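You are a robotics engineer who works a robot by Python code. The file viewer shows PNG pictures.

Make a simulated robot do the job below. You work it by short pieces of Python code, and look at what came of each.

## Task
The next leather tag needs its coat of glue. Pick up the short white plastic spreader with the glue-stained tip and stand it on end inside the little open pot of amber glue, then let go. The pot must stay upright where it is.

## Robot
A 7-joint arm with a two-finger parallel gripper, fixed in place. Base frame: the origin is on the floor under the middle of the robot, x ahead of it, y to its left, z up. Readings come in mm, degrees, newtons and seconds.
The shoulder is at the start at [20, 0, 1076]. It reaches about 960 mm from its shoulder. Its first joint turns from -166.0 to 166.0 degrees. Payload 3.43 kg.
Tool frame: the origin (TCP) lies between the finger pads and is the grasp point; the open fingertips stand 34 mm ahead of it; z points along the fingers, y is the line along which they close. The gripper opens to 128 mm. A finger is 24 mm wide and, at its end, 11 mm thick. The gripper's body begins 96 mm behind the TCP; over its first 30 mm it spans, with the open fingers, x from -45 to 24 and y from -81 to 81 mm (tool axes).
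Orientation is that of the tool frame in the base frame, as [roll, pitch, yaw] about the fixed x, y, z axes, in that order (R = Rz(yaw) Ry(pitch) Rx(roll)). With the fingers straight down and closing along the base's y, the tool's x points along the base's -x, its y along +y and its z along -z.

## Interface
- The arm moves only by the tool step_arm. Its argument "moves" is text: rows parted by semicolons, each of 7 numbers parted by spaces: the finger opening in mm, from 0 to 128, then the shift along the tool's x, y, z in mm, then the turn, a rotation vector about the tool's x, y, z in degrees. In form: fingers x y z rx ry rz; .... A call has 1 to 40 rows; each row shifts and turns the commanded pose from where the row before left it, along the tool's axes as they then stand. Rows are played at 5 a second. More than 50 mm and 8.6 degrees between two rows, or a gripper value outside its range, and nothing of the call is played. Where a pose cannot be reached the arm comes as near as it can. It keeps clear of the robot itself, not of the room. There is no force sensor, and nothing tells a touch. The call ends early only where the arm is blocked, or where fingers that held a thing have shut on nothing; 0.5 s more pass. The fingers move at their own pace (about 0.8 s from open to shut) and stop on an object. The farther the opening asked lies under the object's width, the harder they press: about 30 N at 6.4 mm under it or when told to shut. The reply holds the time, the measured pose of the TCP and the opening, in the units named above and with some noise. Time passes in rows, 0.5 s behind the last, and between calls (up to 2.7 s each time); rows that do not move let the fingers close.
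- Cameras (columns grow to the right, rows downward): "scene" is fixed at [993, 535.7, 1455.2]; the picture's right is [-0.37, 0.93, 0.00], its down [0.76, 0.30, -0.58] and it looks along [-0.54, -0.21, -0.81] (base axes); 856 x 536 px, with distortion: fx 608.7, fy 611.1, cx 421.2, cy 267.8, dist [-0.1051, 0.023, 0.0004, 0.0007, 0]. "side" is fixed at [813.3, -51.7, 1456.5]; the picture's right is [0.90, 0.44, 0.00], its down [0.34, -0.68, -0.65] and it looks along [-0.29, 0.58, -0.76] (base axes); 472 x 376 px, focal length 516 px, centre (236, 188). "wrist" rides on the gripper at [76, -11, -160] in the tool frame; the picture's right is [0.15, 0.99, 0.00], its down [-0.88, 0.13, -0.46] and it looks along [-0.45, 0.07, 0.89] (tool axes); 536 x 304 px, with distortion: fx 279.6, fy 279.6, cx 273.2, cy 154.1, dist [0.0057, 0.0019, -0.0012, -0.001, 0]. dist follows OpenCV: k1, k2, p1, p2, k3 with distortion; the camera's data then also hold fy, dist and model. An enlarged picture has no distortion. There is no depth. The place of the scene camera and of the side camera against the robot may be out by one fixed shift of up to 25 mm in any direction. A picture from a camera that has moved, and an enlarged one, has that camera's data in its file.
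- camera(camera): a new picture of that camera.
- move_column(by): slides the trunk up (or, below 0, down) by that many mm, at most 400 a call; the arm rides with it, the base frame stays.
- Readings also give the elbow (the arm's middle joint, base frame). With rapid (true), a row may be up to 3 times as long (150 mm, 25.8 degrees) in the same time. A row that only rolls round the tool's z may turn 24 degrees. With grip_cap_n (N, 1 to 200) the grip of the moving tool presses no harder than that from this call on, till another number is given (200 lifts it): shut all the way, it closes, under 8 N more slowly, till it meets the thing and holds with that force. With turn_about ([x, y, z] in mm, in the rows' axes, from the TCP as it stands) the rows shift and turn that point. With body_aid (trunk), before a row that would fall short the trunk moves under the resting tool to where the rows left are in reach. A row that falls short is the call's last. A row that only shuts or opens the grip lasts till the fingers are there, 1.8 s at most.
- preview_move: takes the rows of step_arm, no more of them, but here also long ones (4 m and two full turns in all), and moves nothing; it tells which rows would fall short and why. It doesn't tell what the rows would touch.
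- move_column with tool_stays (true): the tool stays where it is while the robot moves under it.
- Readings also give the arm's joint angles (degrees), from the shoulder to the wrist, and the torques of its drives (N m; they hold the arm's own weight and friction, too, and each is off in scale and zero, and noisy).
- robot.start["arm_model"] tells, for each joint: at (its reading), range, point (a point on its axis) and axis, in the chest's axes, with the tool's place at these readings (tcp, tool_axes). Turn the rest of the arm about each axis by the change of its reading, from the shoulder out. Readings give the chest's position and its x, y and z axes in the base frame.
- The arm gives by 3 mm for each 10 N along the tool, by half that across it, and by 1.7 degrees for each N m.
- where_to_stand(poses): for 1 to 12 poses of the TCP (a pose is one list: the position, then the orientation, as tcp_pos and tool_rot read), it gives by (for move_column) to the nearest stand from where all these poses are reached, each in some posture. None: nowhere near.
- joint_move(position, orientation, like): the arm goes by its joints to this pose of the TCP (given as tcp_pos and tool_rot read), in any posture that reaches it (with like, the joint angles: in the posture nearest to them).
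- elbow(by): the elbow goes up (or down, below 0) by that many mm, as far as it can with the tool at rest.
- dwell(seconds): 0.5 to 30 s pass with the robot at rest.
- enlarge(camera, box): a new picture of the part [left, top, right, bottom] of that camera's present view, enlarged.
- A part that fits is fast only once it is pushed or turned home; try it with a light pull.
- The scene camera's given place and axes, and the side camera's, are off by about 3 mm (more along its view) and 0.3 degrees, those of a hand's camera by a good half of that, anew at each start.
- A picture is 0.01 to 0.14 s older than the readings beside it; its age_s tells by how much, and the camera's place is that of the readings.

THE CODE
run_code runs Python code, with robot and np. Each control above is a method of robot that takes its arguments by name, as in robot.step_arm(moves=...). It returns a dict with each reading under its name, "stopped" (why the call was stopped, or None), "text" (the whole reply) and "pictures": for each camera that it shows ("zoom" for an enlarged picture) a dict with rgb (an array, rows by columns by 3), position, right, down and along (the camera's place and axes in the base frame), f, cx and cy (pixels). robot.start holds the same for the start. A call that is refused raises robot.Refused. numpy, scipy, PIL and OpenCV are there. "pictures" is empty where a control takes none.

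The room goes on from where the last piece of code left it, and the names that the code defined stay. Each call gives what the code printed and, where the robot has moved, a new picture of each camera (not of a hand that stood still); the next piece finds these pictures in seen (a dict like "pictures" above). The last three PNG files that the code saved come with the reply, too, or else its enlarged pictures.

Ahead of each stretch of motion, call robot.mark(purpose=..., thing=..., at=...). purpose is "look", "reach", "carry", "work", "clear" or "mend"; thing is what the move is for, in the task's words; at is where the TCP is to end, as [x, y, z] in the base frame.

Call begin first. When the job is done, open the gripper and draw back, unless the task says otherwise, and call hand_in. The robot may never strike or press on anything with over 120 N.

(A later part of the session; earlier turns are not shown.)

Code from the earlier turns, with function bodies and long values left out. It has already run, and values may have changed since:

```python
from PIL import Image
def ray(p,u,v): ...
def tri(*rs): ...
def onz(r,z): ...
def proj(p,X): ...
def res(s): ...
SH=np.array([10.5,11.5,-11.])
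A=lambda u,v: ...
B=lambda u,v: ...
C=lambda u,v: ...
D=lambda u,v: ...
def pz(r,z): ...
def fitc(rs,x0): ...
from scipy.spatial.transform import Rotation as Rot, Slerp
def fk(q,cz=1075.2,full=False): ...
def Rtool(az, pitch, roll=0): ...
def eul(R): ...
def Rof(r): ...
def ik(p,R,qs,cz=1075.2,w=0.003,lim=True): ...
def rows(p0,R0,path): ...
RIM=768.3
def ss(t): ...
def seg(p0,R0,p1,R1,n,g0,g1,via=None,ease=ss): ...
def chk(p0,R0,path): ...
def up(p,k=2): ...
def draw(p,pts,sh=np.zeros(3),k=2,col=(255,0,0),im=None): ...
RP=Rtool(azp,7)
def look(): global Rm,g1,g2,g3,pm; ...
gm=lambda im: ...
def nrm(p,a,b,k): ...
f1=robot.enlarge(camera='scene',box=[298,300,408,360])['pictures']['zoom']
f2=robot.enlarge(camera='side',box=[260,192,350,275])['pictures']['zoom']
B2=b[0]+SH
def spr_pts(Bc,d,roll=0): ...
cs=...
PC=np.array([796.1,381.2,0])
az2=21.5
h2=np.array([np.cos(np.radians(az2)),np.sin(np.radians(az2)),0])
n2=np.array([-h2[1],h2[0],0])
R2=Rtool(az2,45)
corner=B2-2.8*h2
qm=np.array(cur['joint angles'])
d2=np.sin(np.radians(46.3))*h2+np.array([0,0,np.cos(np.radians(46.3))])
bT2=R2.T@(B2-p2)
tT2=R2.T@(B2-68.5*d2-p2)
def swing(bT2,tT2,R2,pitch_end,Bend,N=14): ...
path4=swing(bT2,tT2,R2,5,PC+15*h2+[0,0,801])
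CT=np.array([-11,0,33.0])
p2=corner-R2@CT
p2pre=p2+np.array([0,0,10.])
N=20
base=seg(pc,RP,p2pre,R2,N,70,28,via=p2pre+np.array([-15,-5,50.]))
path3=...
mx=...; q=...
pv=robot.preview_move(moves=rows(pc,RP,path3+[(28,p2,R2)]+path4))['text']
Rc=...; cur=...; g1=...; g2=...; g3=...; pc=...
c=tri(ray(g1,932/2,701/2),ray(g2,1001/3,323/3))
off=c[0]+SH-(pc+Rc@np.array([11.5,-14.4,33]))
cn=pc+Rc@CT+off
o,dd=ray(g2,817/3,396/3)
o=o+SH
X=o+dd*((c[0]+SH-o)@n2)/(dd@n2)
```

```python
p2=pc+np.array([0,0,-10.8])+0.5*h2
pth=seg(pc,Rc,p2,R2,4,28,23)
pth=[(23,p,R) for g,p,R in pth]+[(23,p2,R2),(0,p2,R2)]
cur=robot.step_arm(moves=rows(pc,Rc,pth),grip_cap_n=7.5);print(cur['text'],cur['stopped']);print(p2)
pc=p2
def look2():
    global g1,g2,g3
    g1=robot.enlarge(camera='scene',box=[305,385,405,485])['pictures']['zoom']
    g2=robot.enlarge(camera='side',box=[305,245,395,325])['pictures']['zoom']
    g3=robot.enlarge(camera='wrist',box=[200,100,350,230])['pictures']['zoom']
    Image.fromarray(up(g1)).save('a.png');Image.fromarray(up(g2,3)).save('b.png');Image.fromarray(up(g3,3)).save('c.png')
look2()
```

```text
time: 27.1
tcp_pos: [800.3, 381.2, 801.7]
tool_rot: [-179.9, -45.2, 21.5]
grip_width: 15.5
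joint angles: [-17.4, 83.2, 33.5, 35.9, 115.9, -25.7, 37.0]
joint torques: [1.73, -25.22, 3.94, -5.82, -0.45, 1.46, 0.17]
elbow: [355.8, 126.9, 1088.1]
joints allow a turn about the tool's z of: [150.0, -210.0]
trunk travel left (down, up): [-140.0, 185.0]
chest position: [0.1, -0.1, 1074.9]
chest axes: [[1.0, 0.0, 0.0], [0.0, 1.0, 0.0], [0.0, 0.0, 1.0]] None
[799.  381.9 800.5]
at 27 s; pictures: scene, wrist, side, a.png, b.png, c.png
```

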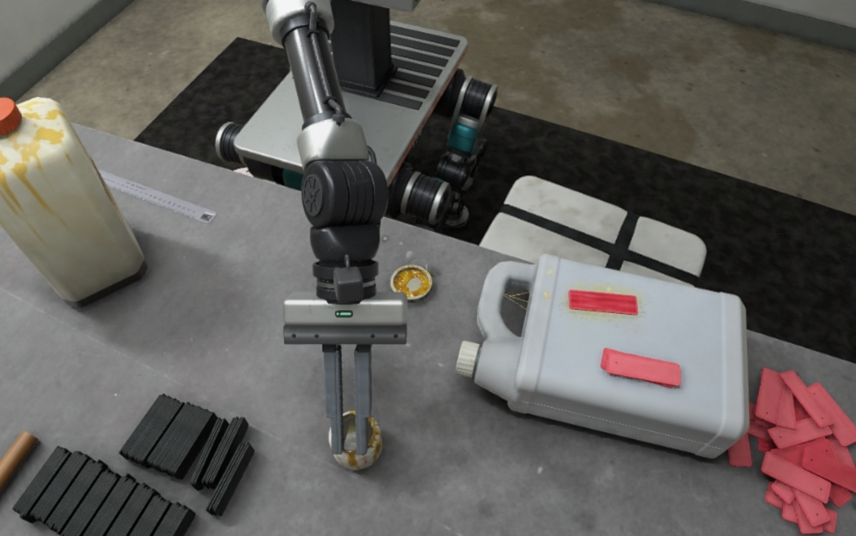

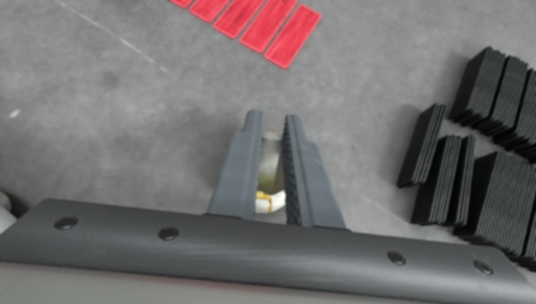

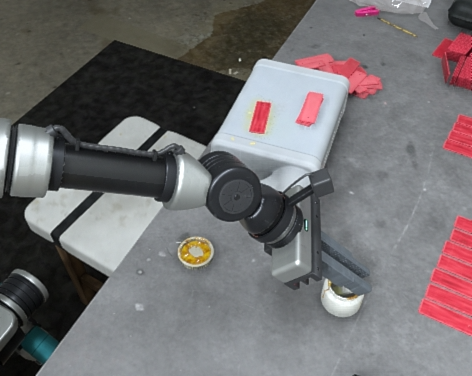

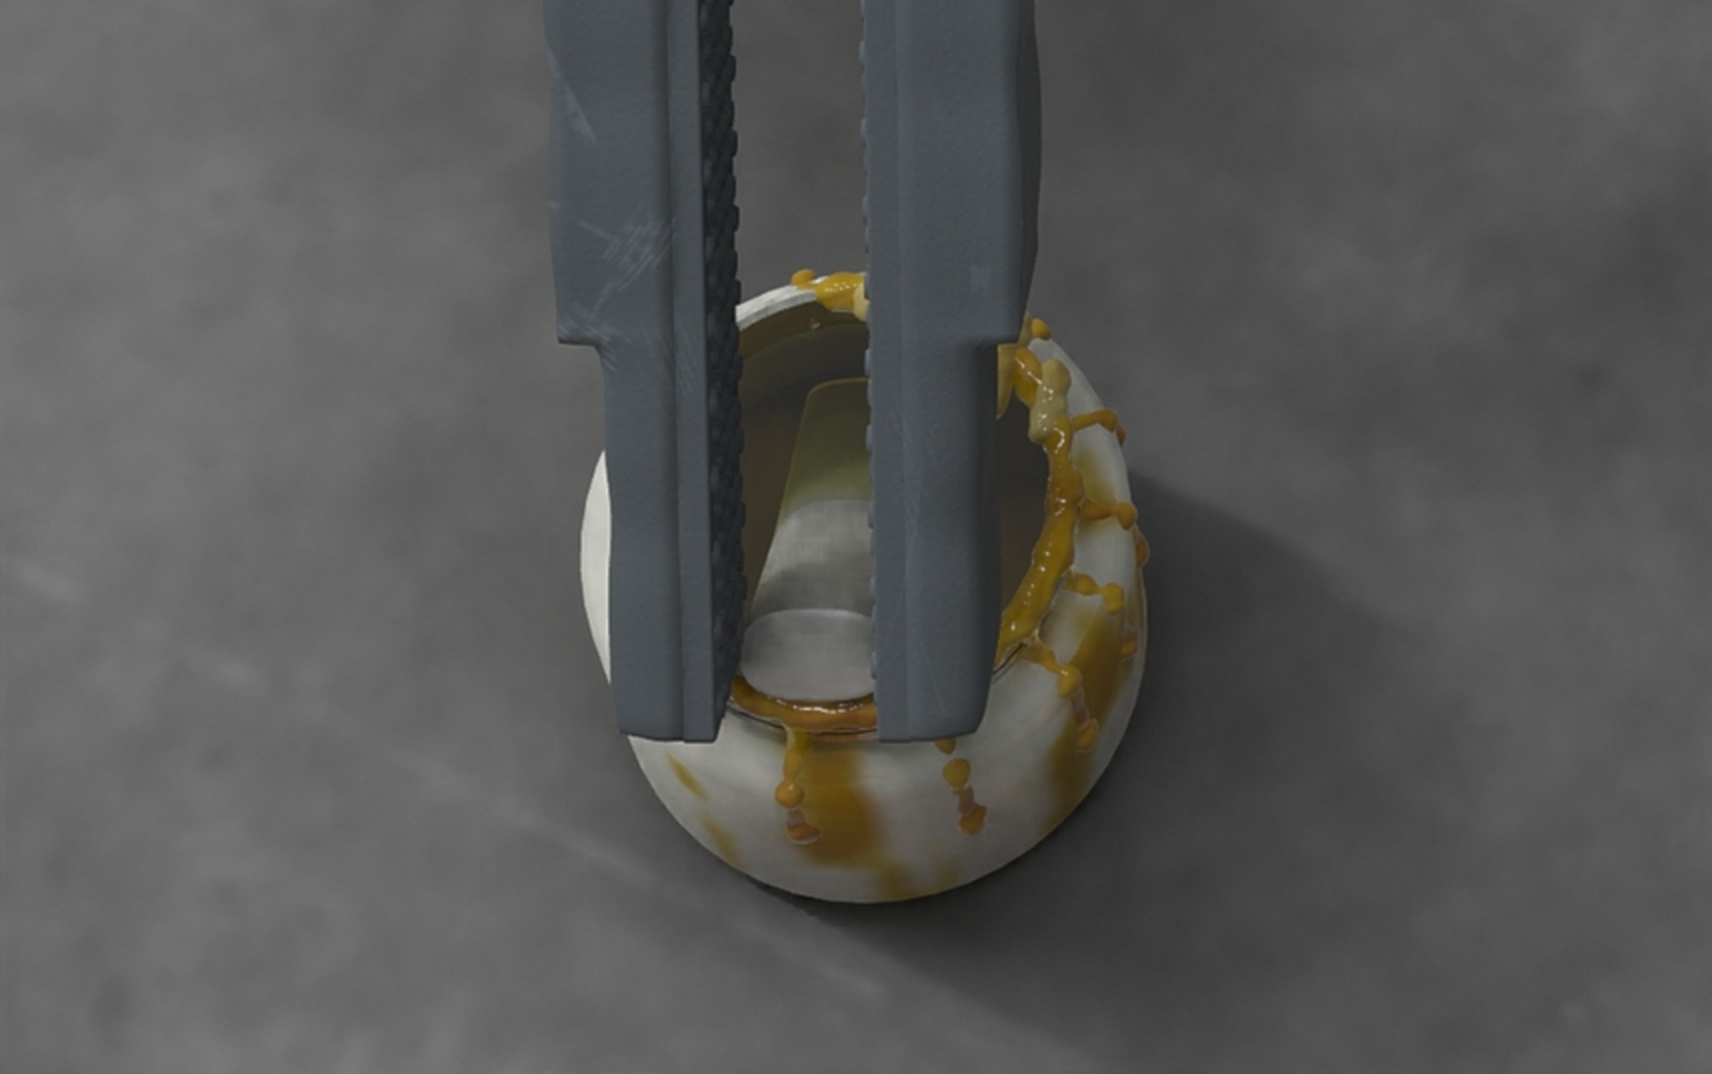

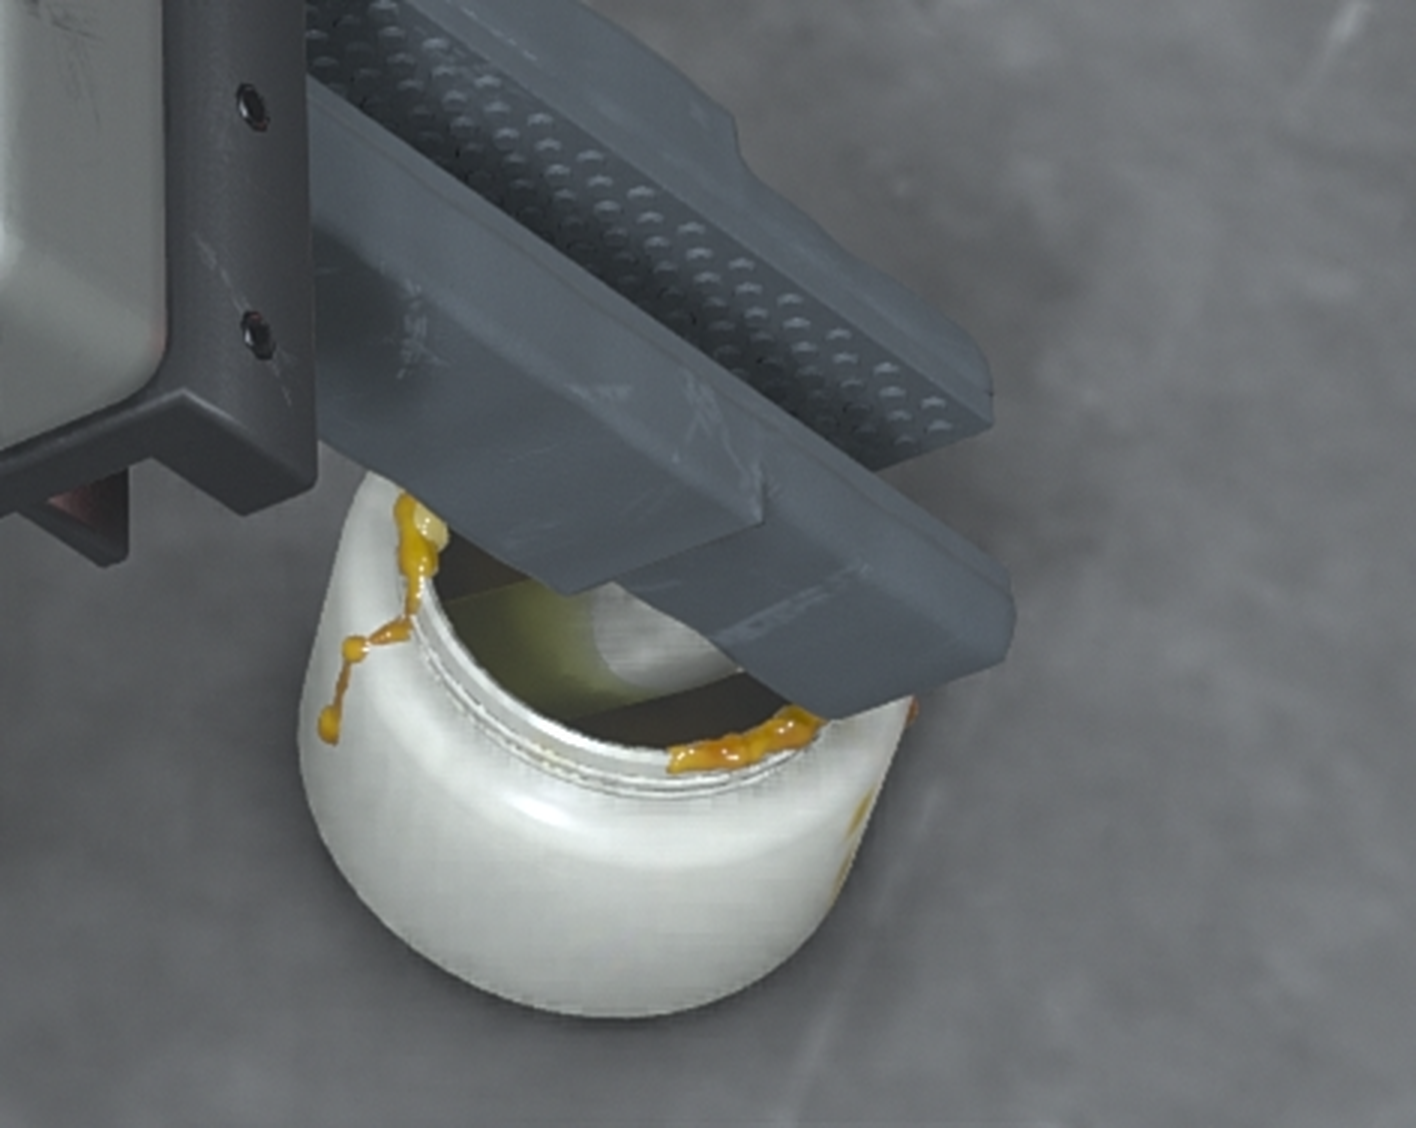

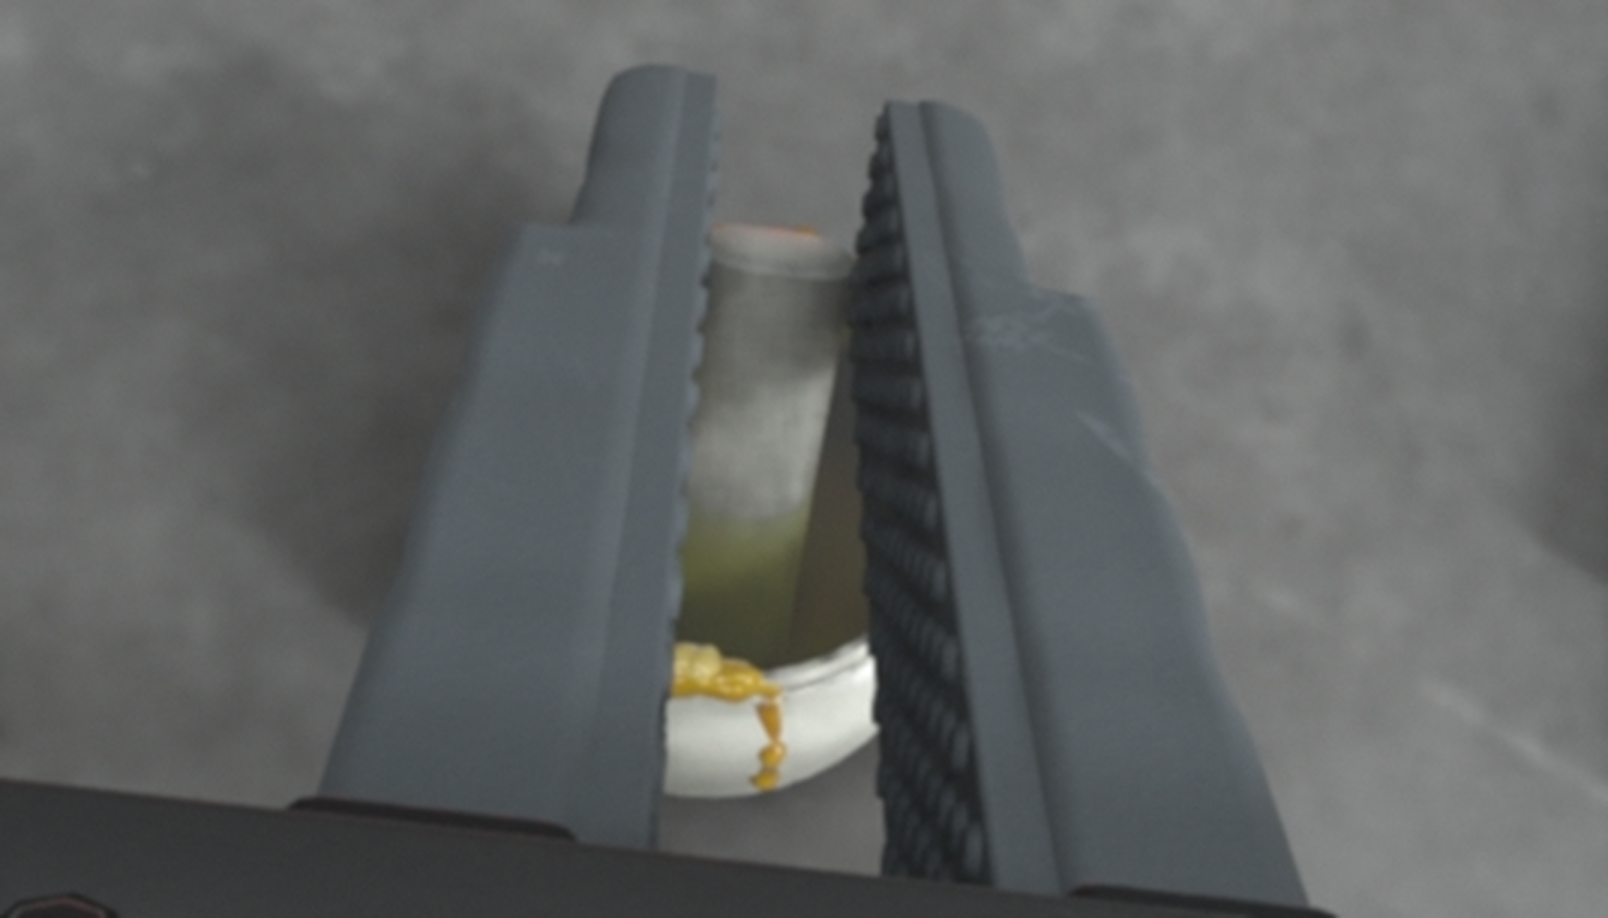

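```python
gW3=g3
bT2=R2.T@(B2-0.3*n2-pc);tT2=R2.T@(B2-68.5*d2-pc);print(bT2,tT2)
N=20;path4=[];T0=pc+R2@tT2;T1=PC+9*h2+[0,0,731.5]
q=np.array(cur['joint angles'])
for i in range(1,N+1):
    t=i/N;s=ss(t)
    R=Rtool(az2,45-40*s)
    T=T0+(T1-T0)*s+np.array([0,0,4.0])*ss(min(1,t*4))*(1-s)
    p=T-R@tT2;path4.append((0,p,R))
    q,e=ik(p,R,q);Bs=p+R@bT2;dd=(Bs-T)/68.5;X=T+dd*(RIM-T[2])/dd[2]
    print('butt',round((Bs-PC)@h2,1),round(Bs[2],1),'tip',round((T-PC)@h2,1),round(T[2],1),'rim edge',round((X-PC)@h2+5.5/dd[2],1),q,round(e,1))
pv=robot.preview_move(moves=rows(pc,Rc,path4))['text'];print(pv)
if pv.startswith('every'):
    robot.mark(purpose='mend',thing='white plastic spreader, set on end in the glue pot',at=[float(v) for v in path4[-1][1]+3*h2-[0,0,5]])
    cur=robot.step_arm(moves=rows(pc,Rc,path4),grip_cap_n=10);print(cur['text'],cur['stopped'])
    _,pc,Rc=path4[-1];print(pc,eul(Rc))
    look2()
```

```text
[-5.2  0.3 30.5] [-73.7   0.   28.9]
butt 20.8 776.0 tip -28.5 728.4 rim edge 20.8 [-17.5  82.8  32.8  36.7 115.5 -25.3  38.1] 0.0
butt 20.9 777.7 tip -27.7 729.4 rim edge 19.2 [-17.6  81.9  31.1  38.5 114.4 -23.6  41. ] 0.0
butt 21.0 780.0 tip -26.4 730.6 rim edge 17.4 [-17.9  80.5  28.1  41.1 112.6 -21.   45.7] 0.0
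butt 21.1 782.3 tip -24.8 731.6 rim edge 15.9 [-18.9  78.8  23.4  44.1 109.9 -17.4  52.8] 0.0
butt 21.2 784.3 tip -22.8 731.9 rim edge 14.9 [-21.3  76.9  15.7  47.2 106.2 -12.6  63.4] 0.0
butt 21.3 786.1 tip -20.6 731.9 rim edge 14.5 [-28.7  75.4  -2.8  50.2 107.6  -3.8  78.5] 0.0
butt 21.2 787.9 tip -18.1 731.8 rim edge 14.2 [-38.9  77.3 -25.8  53.  127.8   6.4  79. ] 0.0
butt 21.1 789.8 tip -15.5 731.8 rim edge 14.0 [-44.5  80.2 -37.9  55.4 142.   12.2  76.7] 0.0
butt 20.8 791.5 tip -12.7 731.8 rim edge 14.1 [-48.4  83.3 -46.1  57.6 153.4  16.4  74.2] 0.0
butt 20.5 793.1 tip -9.9 731.7 rim edge 14.3 [-51.3  86.4 -52.2  59.3 163.2  19.7  71.9] 0.0
butt 20.1 794.6 tip -7.0 731.7 rim edge 14.7 [-58.6 102.9 -81.8  60.6 164.   25.5 105.6] 0.0
butt 19.6 795.9 tip -4.3 731.7 rim edge 15.2 [ -58.   118.  -107.6   60.7  164.    27.3  135.1] 6.9
butt 19.0 796.9 tip -1.6 731.6 rim edge 15.7 [ -58.7  118.  -107.    60.1  164.    24.2  134.9] 16.9
butt 18.5 797.8 tip 0.8 731.6 rim edge 16.3 [ -59.   118.  -106.6   59.3  164.    21.2  135. ] 26.3
butt 18.0 798.4 tip 3.1 731.6 rim edge 16.9 [ -59.2  118.  -106.4   58.2  164.    18.3  135.1] 34.8
butt 17.5 798.9 tip 5.1 731.5 rim edge 17.5 [ -59.2  118.  -106.3   57.   164.    15.7  135.3] 42.2
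butt 17.1 799.2 tip 6.7 731.5 rim edge 17.9 [ -59.   118.  -106.4   55.7  164.    13.3  135.5] 48.2
butt 16.8 799.4 tip 7.9 731.5 rim edge 18.3 [ -58.7  118.  -106.5   54.6  164.    11.4  135.8] 52.8
butt 16.6 799.6 tip 8.7 731.5 rim edge 18.5 [ -58.5  118.  -106.6   53.7  164.    10.1  136. ] 55.6
butt 16.5 799.6 tip 9.0 731.5 rim edge 18.6 [ -58.4  118.  -106.6   53.4  164.     9.7  136. ] 56.6
every row is in reach
time: 30.9
tcp_pos: [788.2, 377.5, 812.1]
tool_rot: [180.0, -73.3, 21.6]
grip_width: 0.0
joint angles: [-3.4, 88.4, 51.3, 62.0, 5.3, -36.9, 122.7]
joint torques: [1.25, -23.02, 8.18, -2.93, -0.93, -0.17, 0.19]
elbow: [379.6, 46.7, 1060.3]
joints allow a turn about the tool's z of: [100.0, -360.0]
trunk travel left (down, up): [-137.0, 188.0]
chest position: [0.2, 0.3, 1072.6]
chest axes: [[1.0, 0.0, 0.0], [0.0, 1.0, 0.0], [0.0, 0.0, 1.0]]
stopped in row 13: the held thing left the tool; the commanded pose is now the measured one stopped in row 13: the held thing left the tool; the commanded pose is now the measured one
[783.7 376.3 807.4] [-180.   -85.    21.5]
at 31 s; pictures: scene, wrist, side, a.png, b.png, c.png
```

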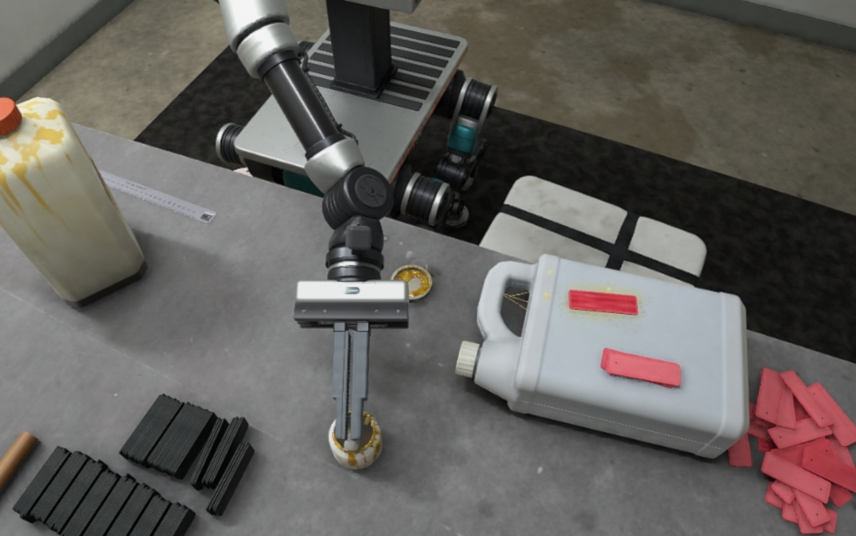

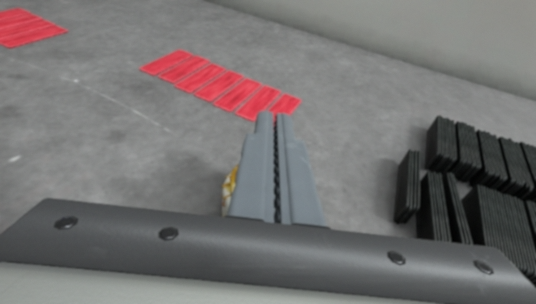

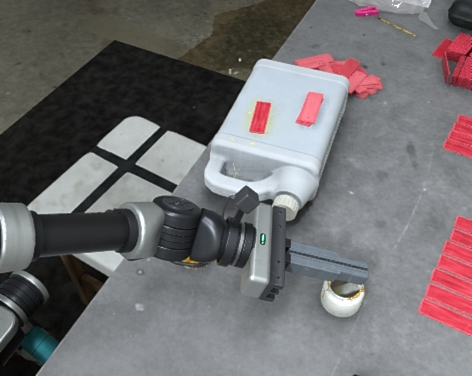

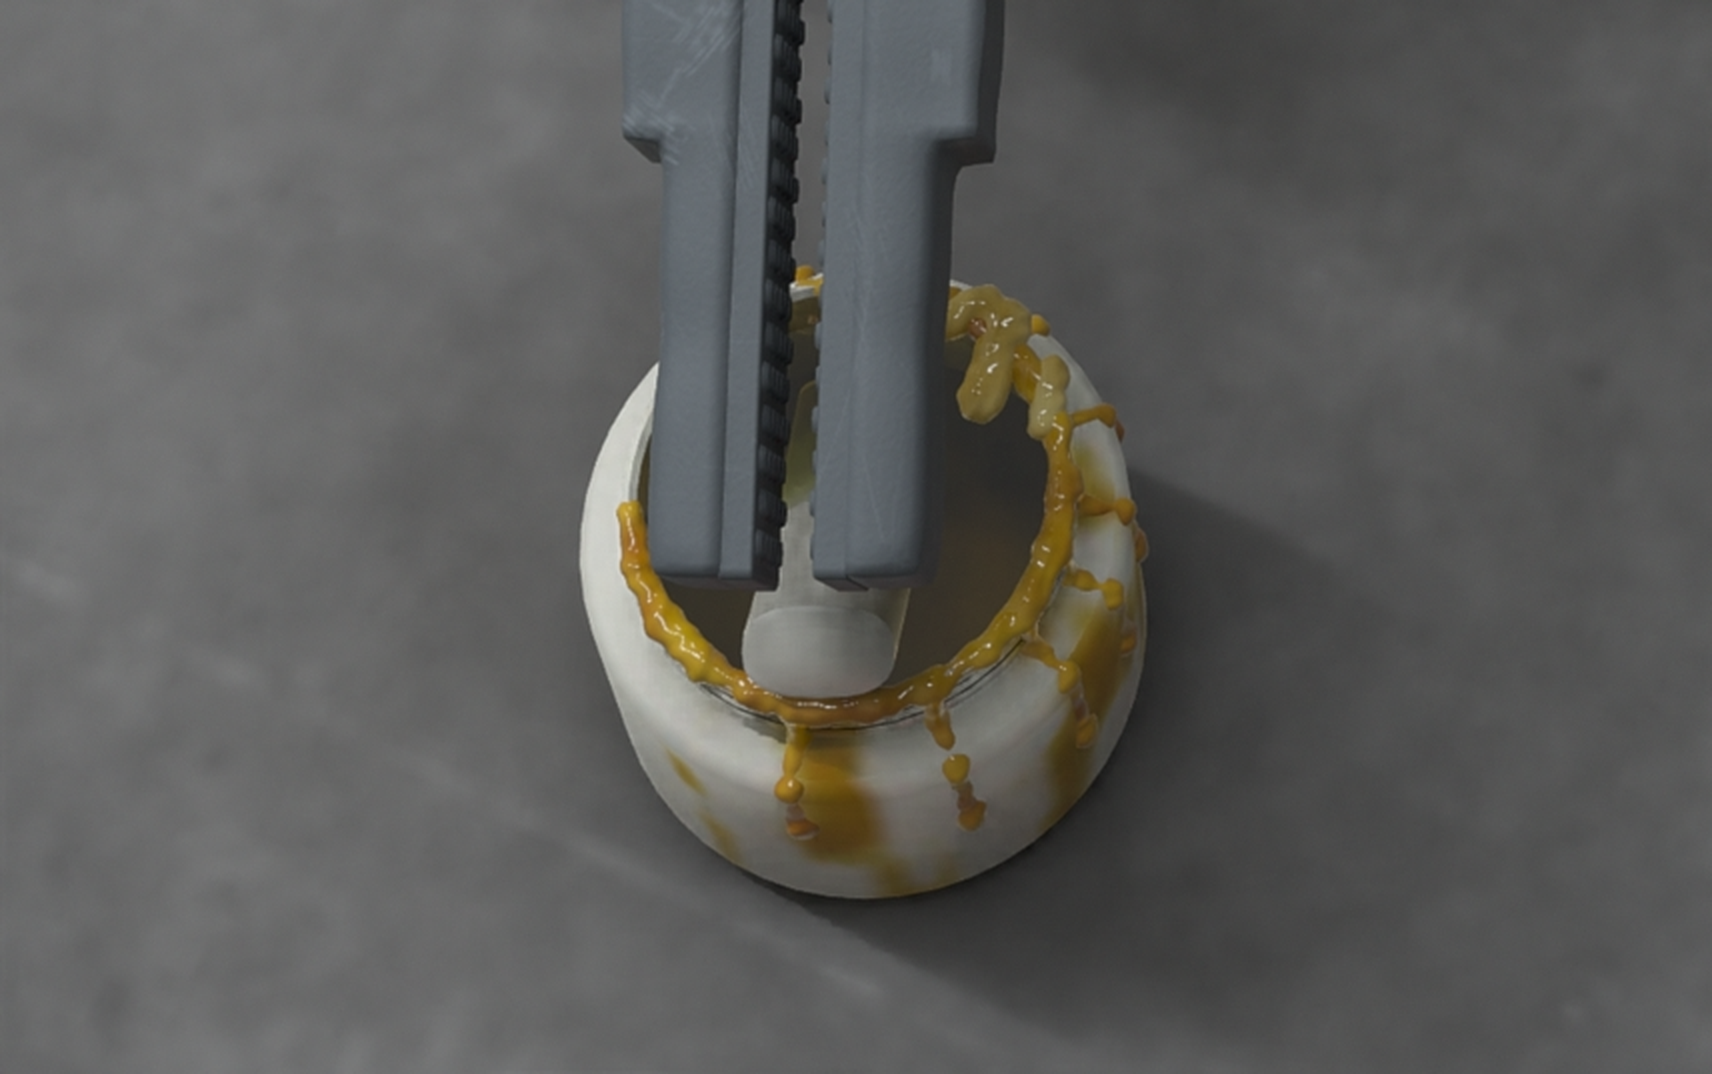

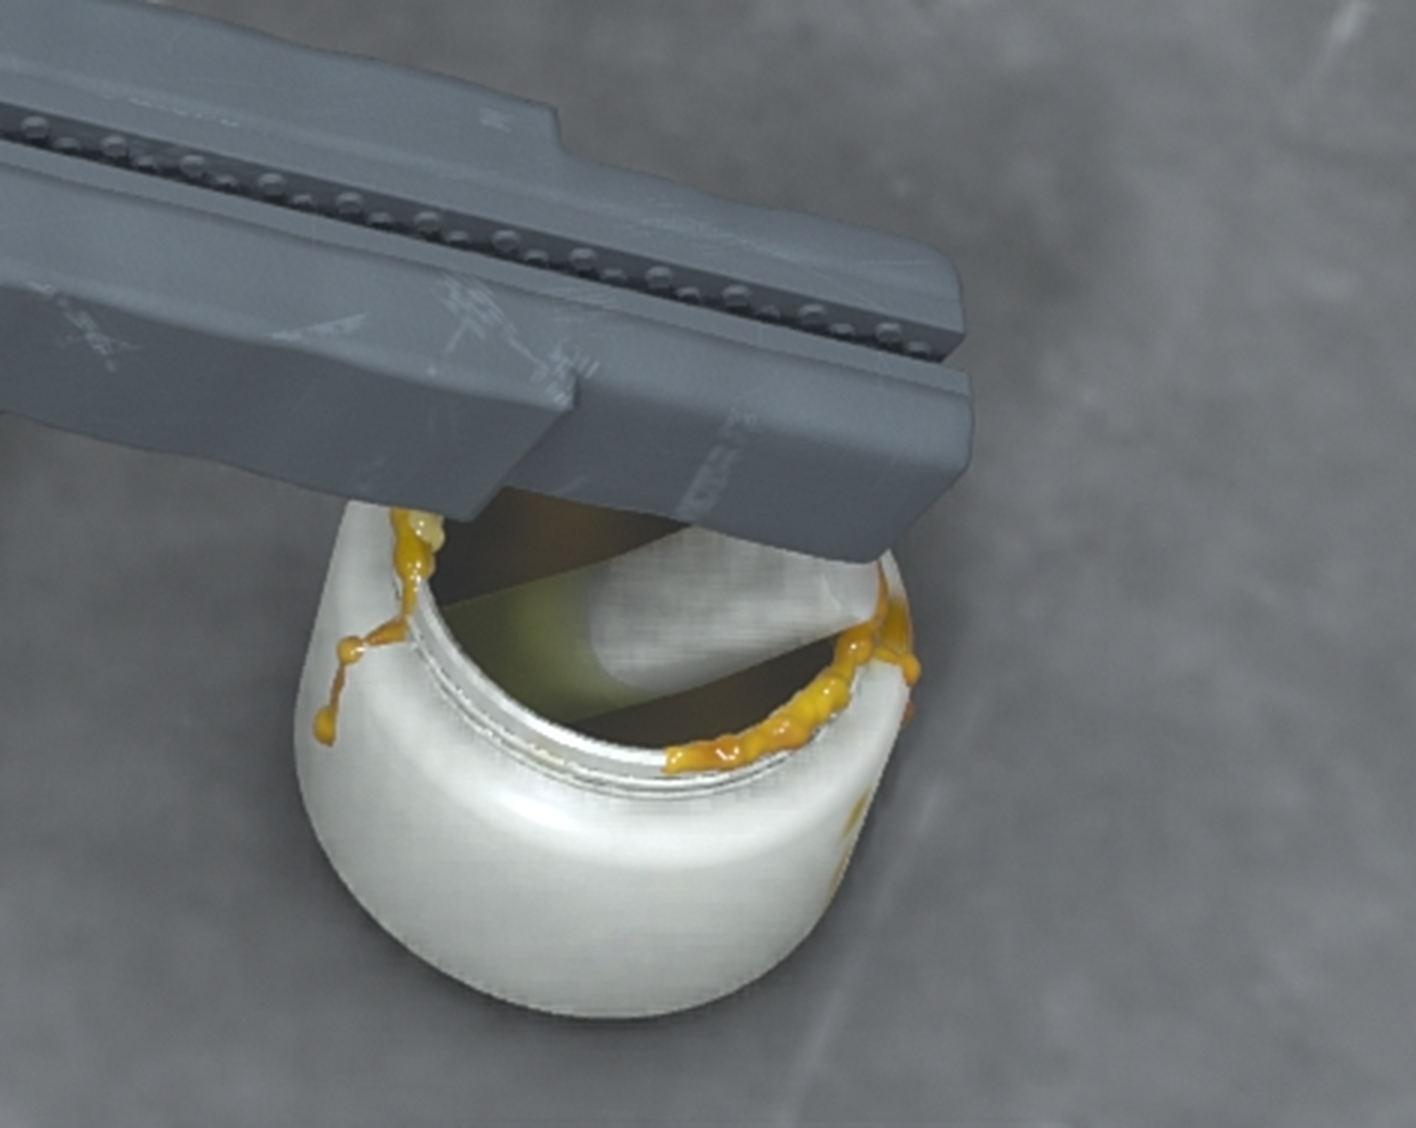

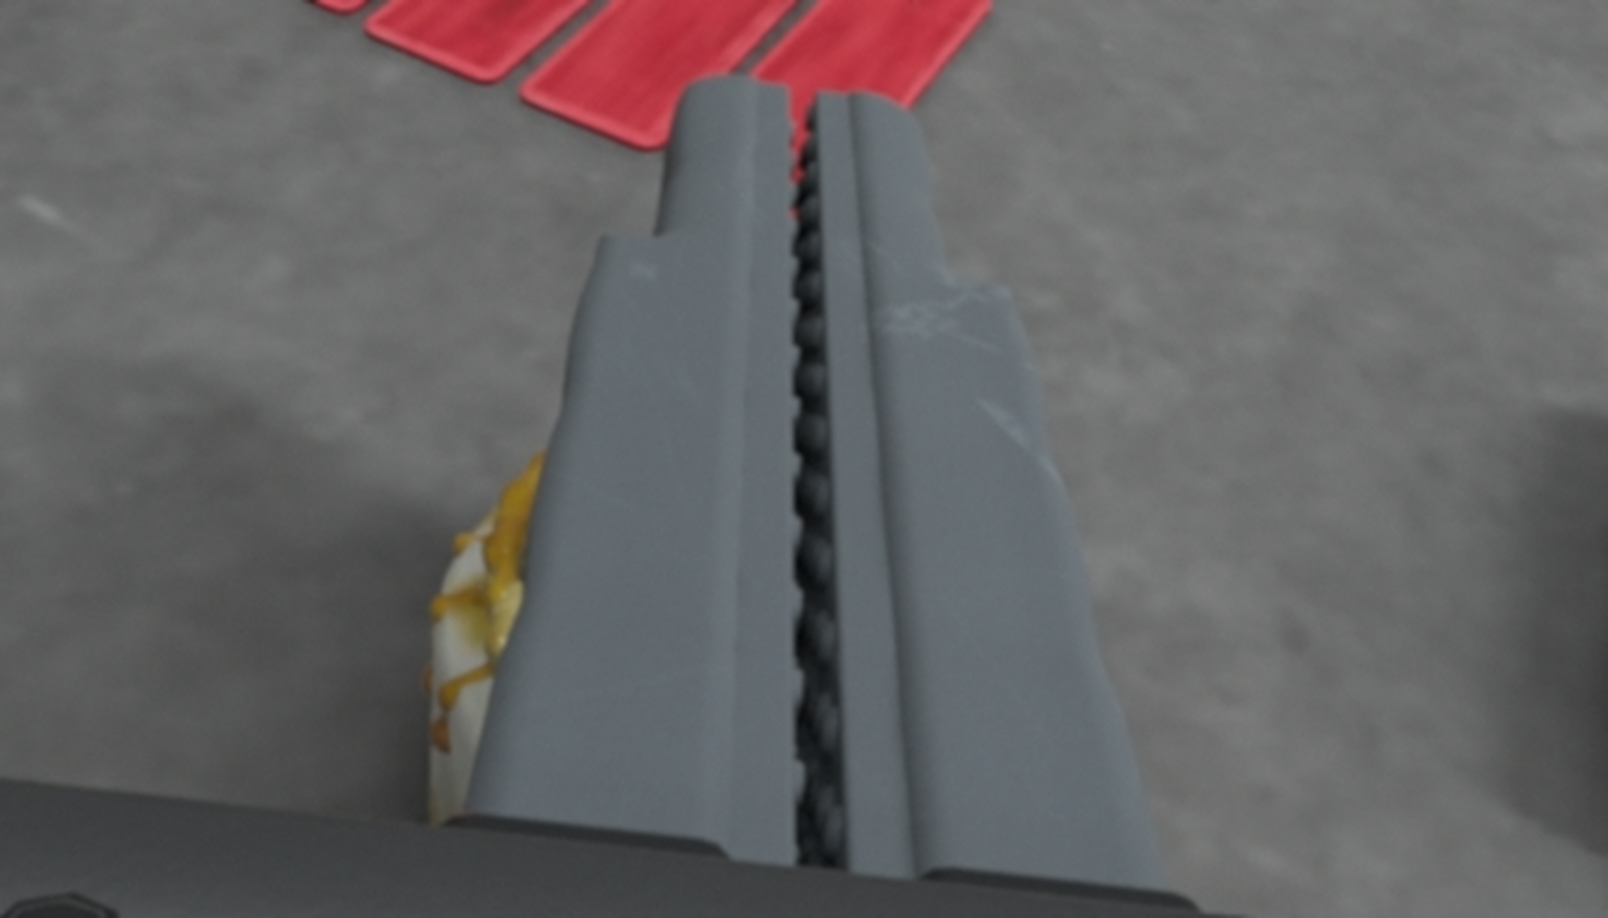

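```python
pc=np.array(cur['tcp_pos']);Rc=Rof(cur);qm=np.array(cur['joint angles']);cz=cur['chest position'][2]
look2()
b=tri(ray(g1,818.5/2,651.5/2),ray(g2,847/3,547/3));print('butt',b[0]+SH,b[1])
print('bead',tri(ray(g1,627.5/2,511/2),ray(g2,676/3,756/3))[0]+SH)
PC=np.array([796.1,381.2,0])+np.array([-0.4,-0.2,0]);B3=B2+np.array([-0.4,-0.3,-0.1])
corner=B3-2.6*h2;corner[2]=769.5
p3=corner-R2@CT-off
def sim(q,path,show=False):
    q=q.copy();Q=[q]
    for g,p,R in path:
        q,e=ik(p,R,q,cz);Q.append(q)
    Q=np.array(Q);return Q
Rz=lambda a:Rot.from_euler('z',a,degrees=True).as_matrix()
def appr(bias,N=20):
    base=seg(pc,Rc,p3+[0,0,10],R2,N,28,28,via=(pc+p3)/2+[0,0,25])
    return [(g,p,Rz(bias*np.sin(np.pi*ss((i+1)/N)))@R) for i,(g,p,R) in enumerate(base)]
for bias in (0,-4,-8):
    Q=sim(qm,appr(bias));print(bias,Q[-1],abs(Q[:,5]).min(),abs(np.diff(Q,axis=0)).max())
print(fk(qm,cz)[0],pc)
```

```text
butt [815.3 388.1 775.3] [0.1, 0.1]
bead [807.  360.5 769.1]
0 [-12.7  85.9  52.5  37.2  94.6 -32.4  40.7] 21.866910723182258 9.732819434090615
-4 [-11.7  87.3  57.7  37.2  89.5 -34.1  40.8] 28.265265639910382 7.93542968550905
-8 [-11.1  88.4  61.6  37.2  85.7 -35.4  40.7] 32.90917776919721 7.281029892181266
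[789.4 377.1 811.8] [788.2 377.5 812.1]
at 31 s; pictures: a.png, b.png, c.png
```

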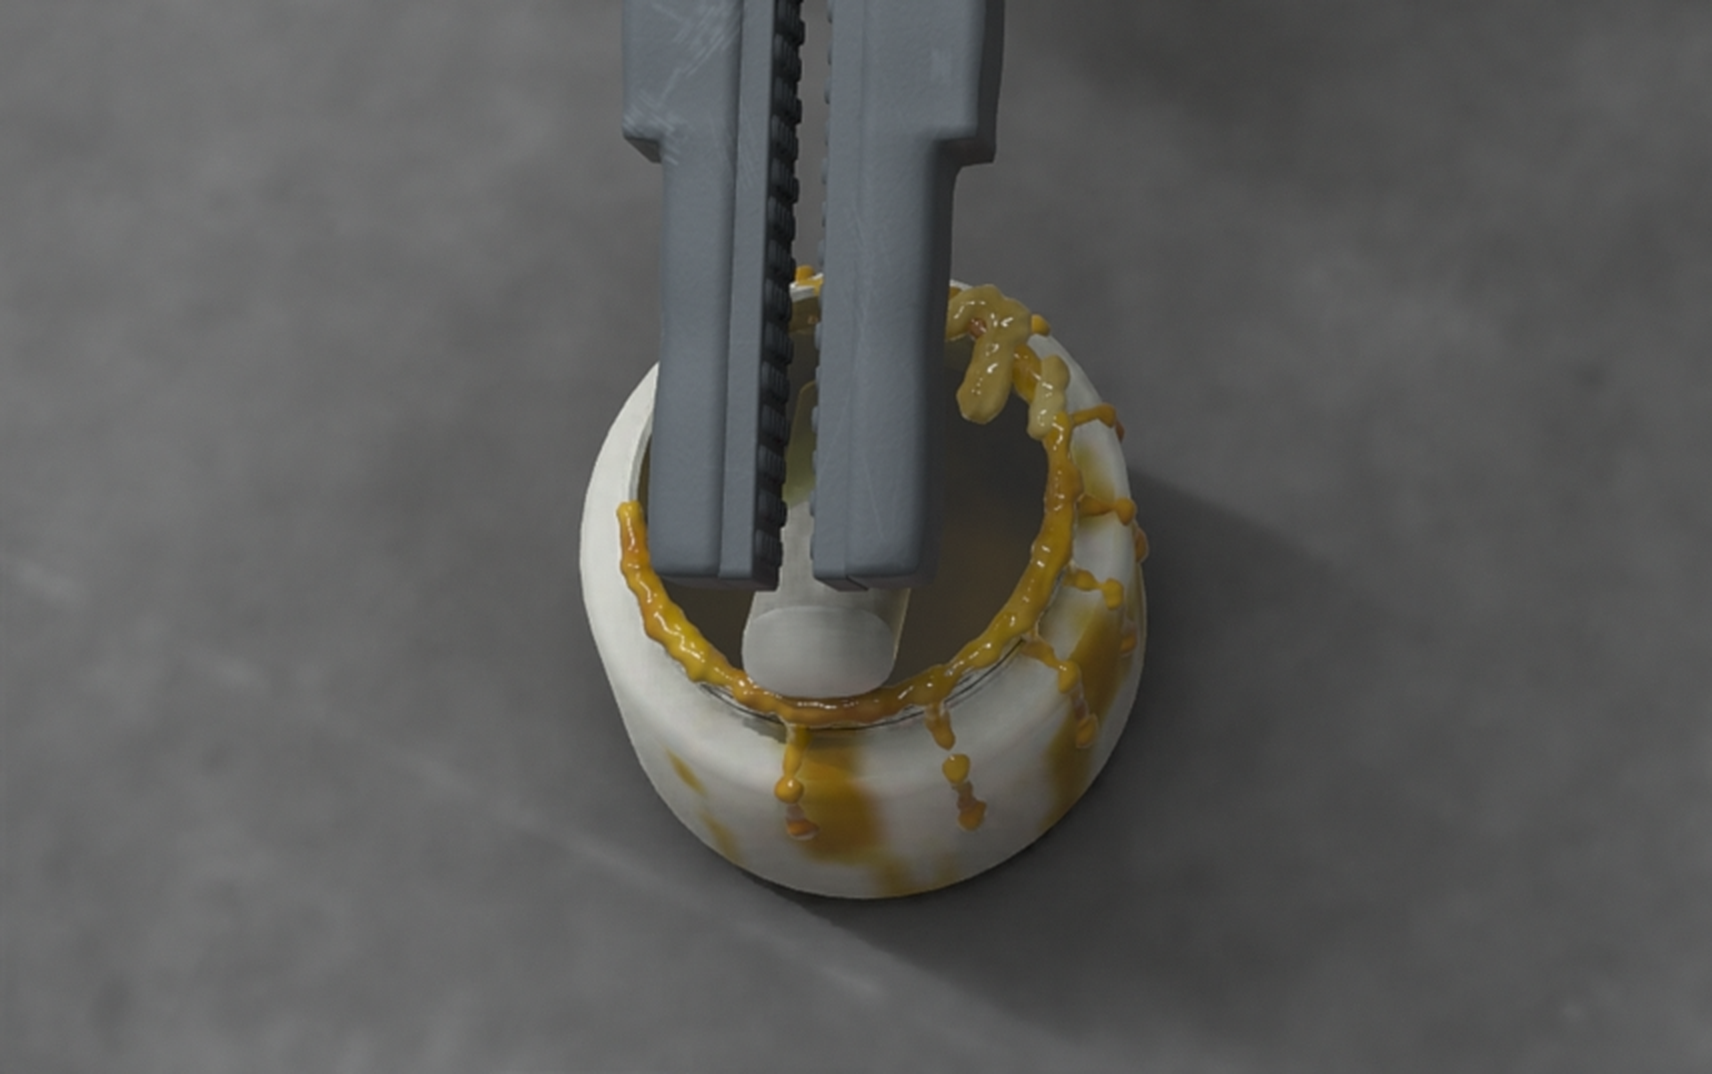

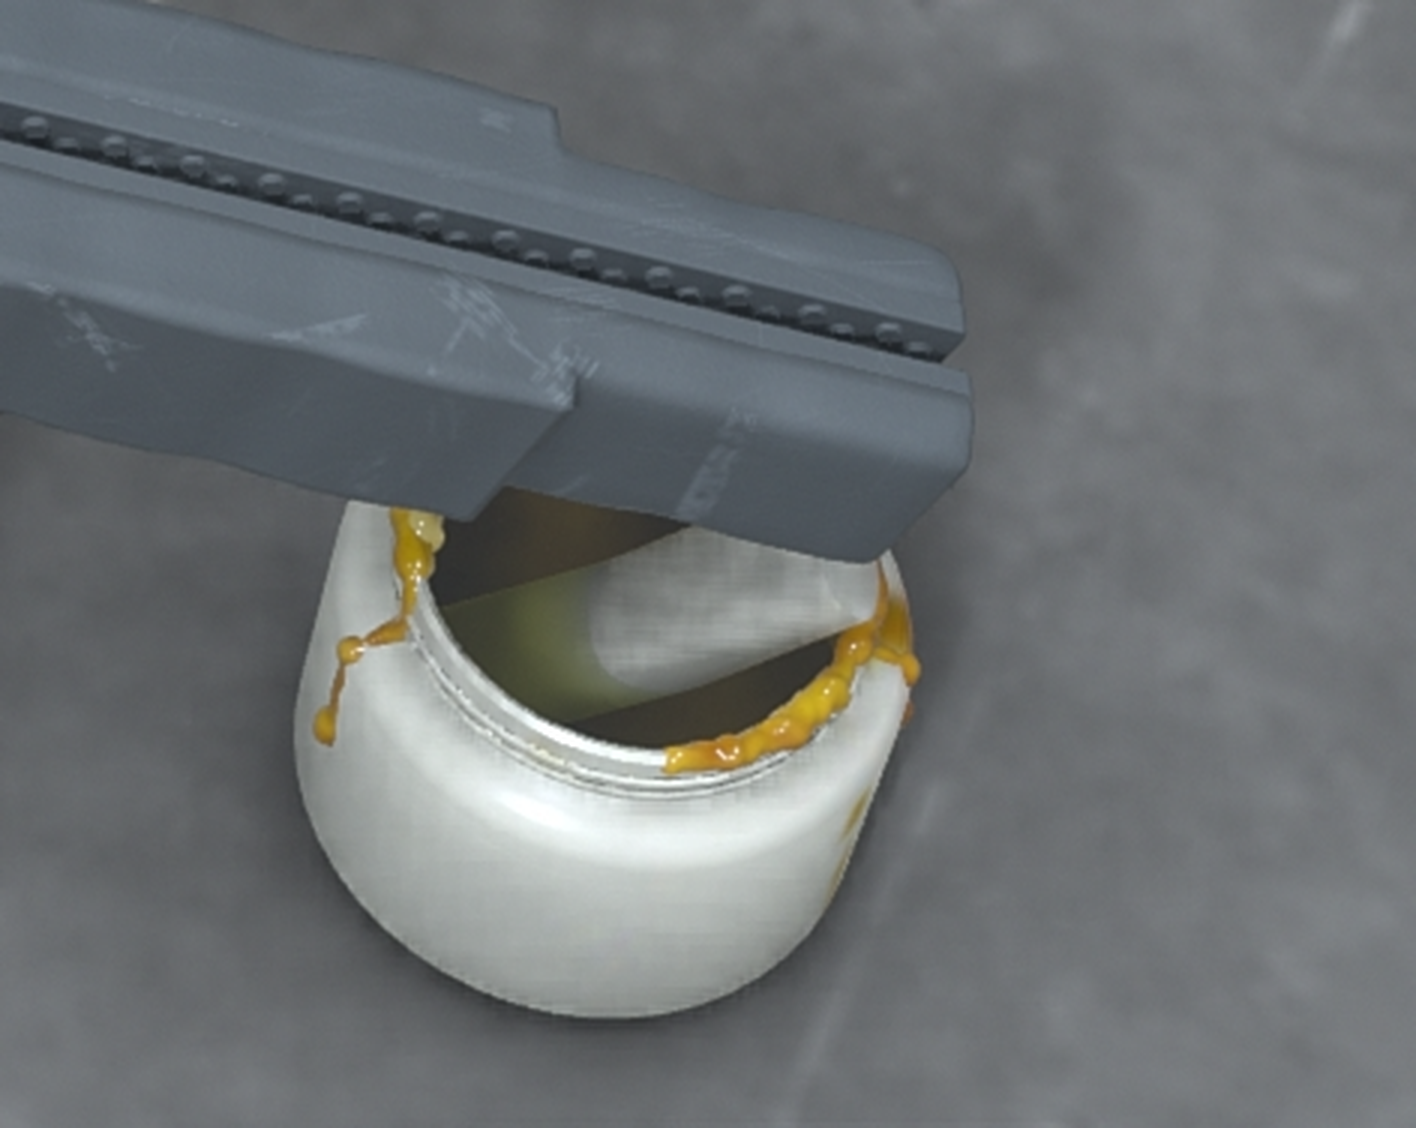

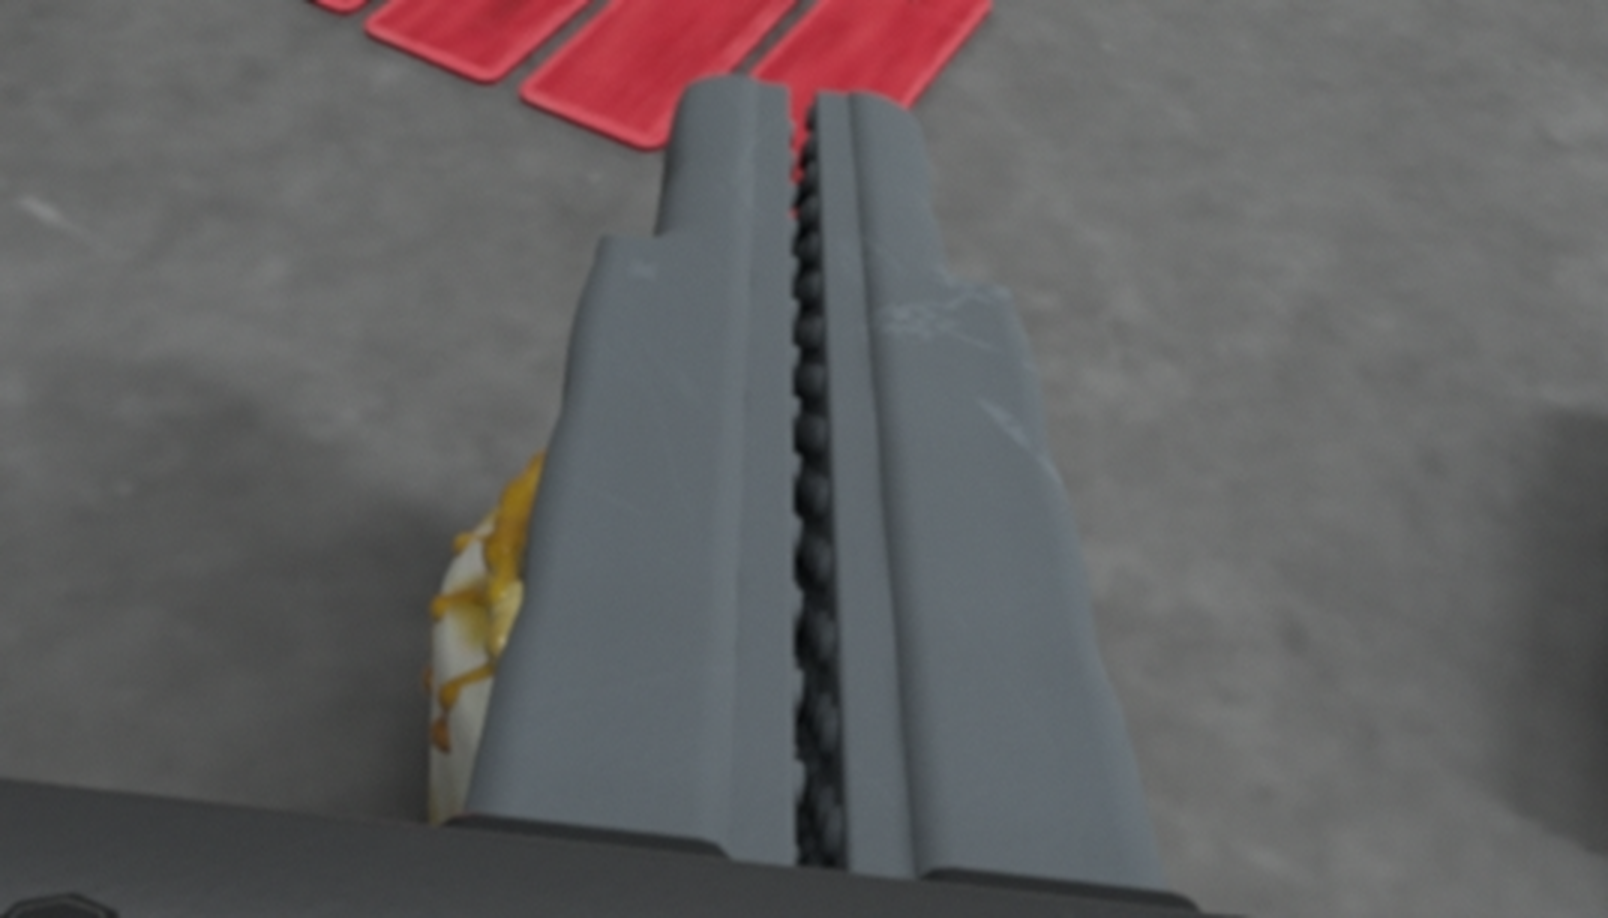

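```python
B3=b[0]+SH
corner=B3-2.6*h2;corner[2]=769.5
p3=corner-R2@CT-off
pth=appr(-5,16)
pv=robot.preview_move(moves=rows(pc,Rc,pth+[(23,p3,R2)]))['text'];print(pv)
if pv.startswith('every'):
    robot.mark(purpose='mend',thing='white plastic spreader that slid to a slant in the glue pot',at=[float(v) for v in p3])
    cur=robot.step_arm(moves=rows(pc,Rc,pth));print(cur['text'],cur['stopped'])
    _,pc,Rc=pth[-1];print(pc,eul(Rc))
    look2()
```

```text
every row is in reach
time: 34.7
tcp_pos: [799.0, 380.9, 809.9]
tool_rot: [179.9, -45.0, 21.5]
grip_width: 28.2
joint angles: [-12.5, 87.1, 55.9, 36.2, 91.7, -33.6, 40.1]
joint torques: [1.33, -24.65, 6.01, -3.58, -0.48, 1.34, 0.12]
elbow: [366.7, 107.4, 1070.2]
joints allow a turn about the tool's z of: [130.0, -210.0]
trunk travel left (down, up): [-137.0, 188.0]
chest position: [0.2, 0.3, 1072.6]
chest axes: [[1.0, 0.0, 0.0], [0.0, 1.0, 0.0], [0.0, 0.0, 1.0]] None
[799.  381.6 809.4] [180.  -45.   21.5]
at 35 s; pictures: scene, wrist, side, a.png, b.png, c.png
```

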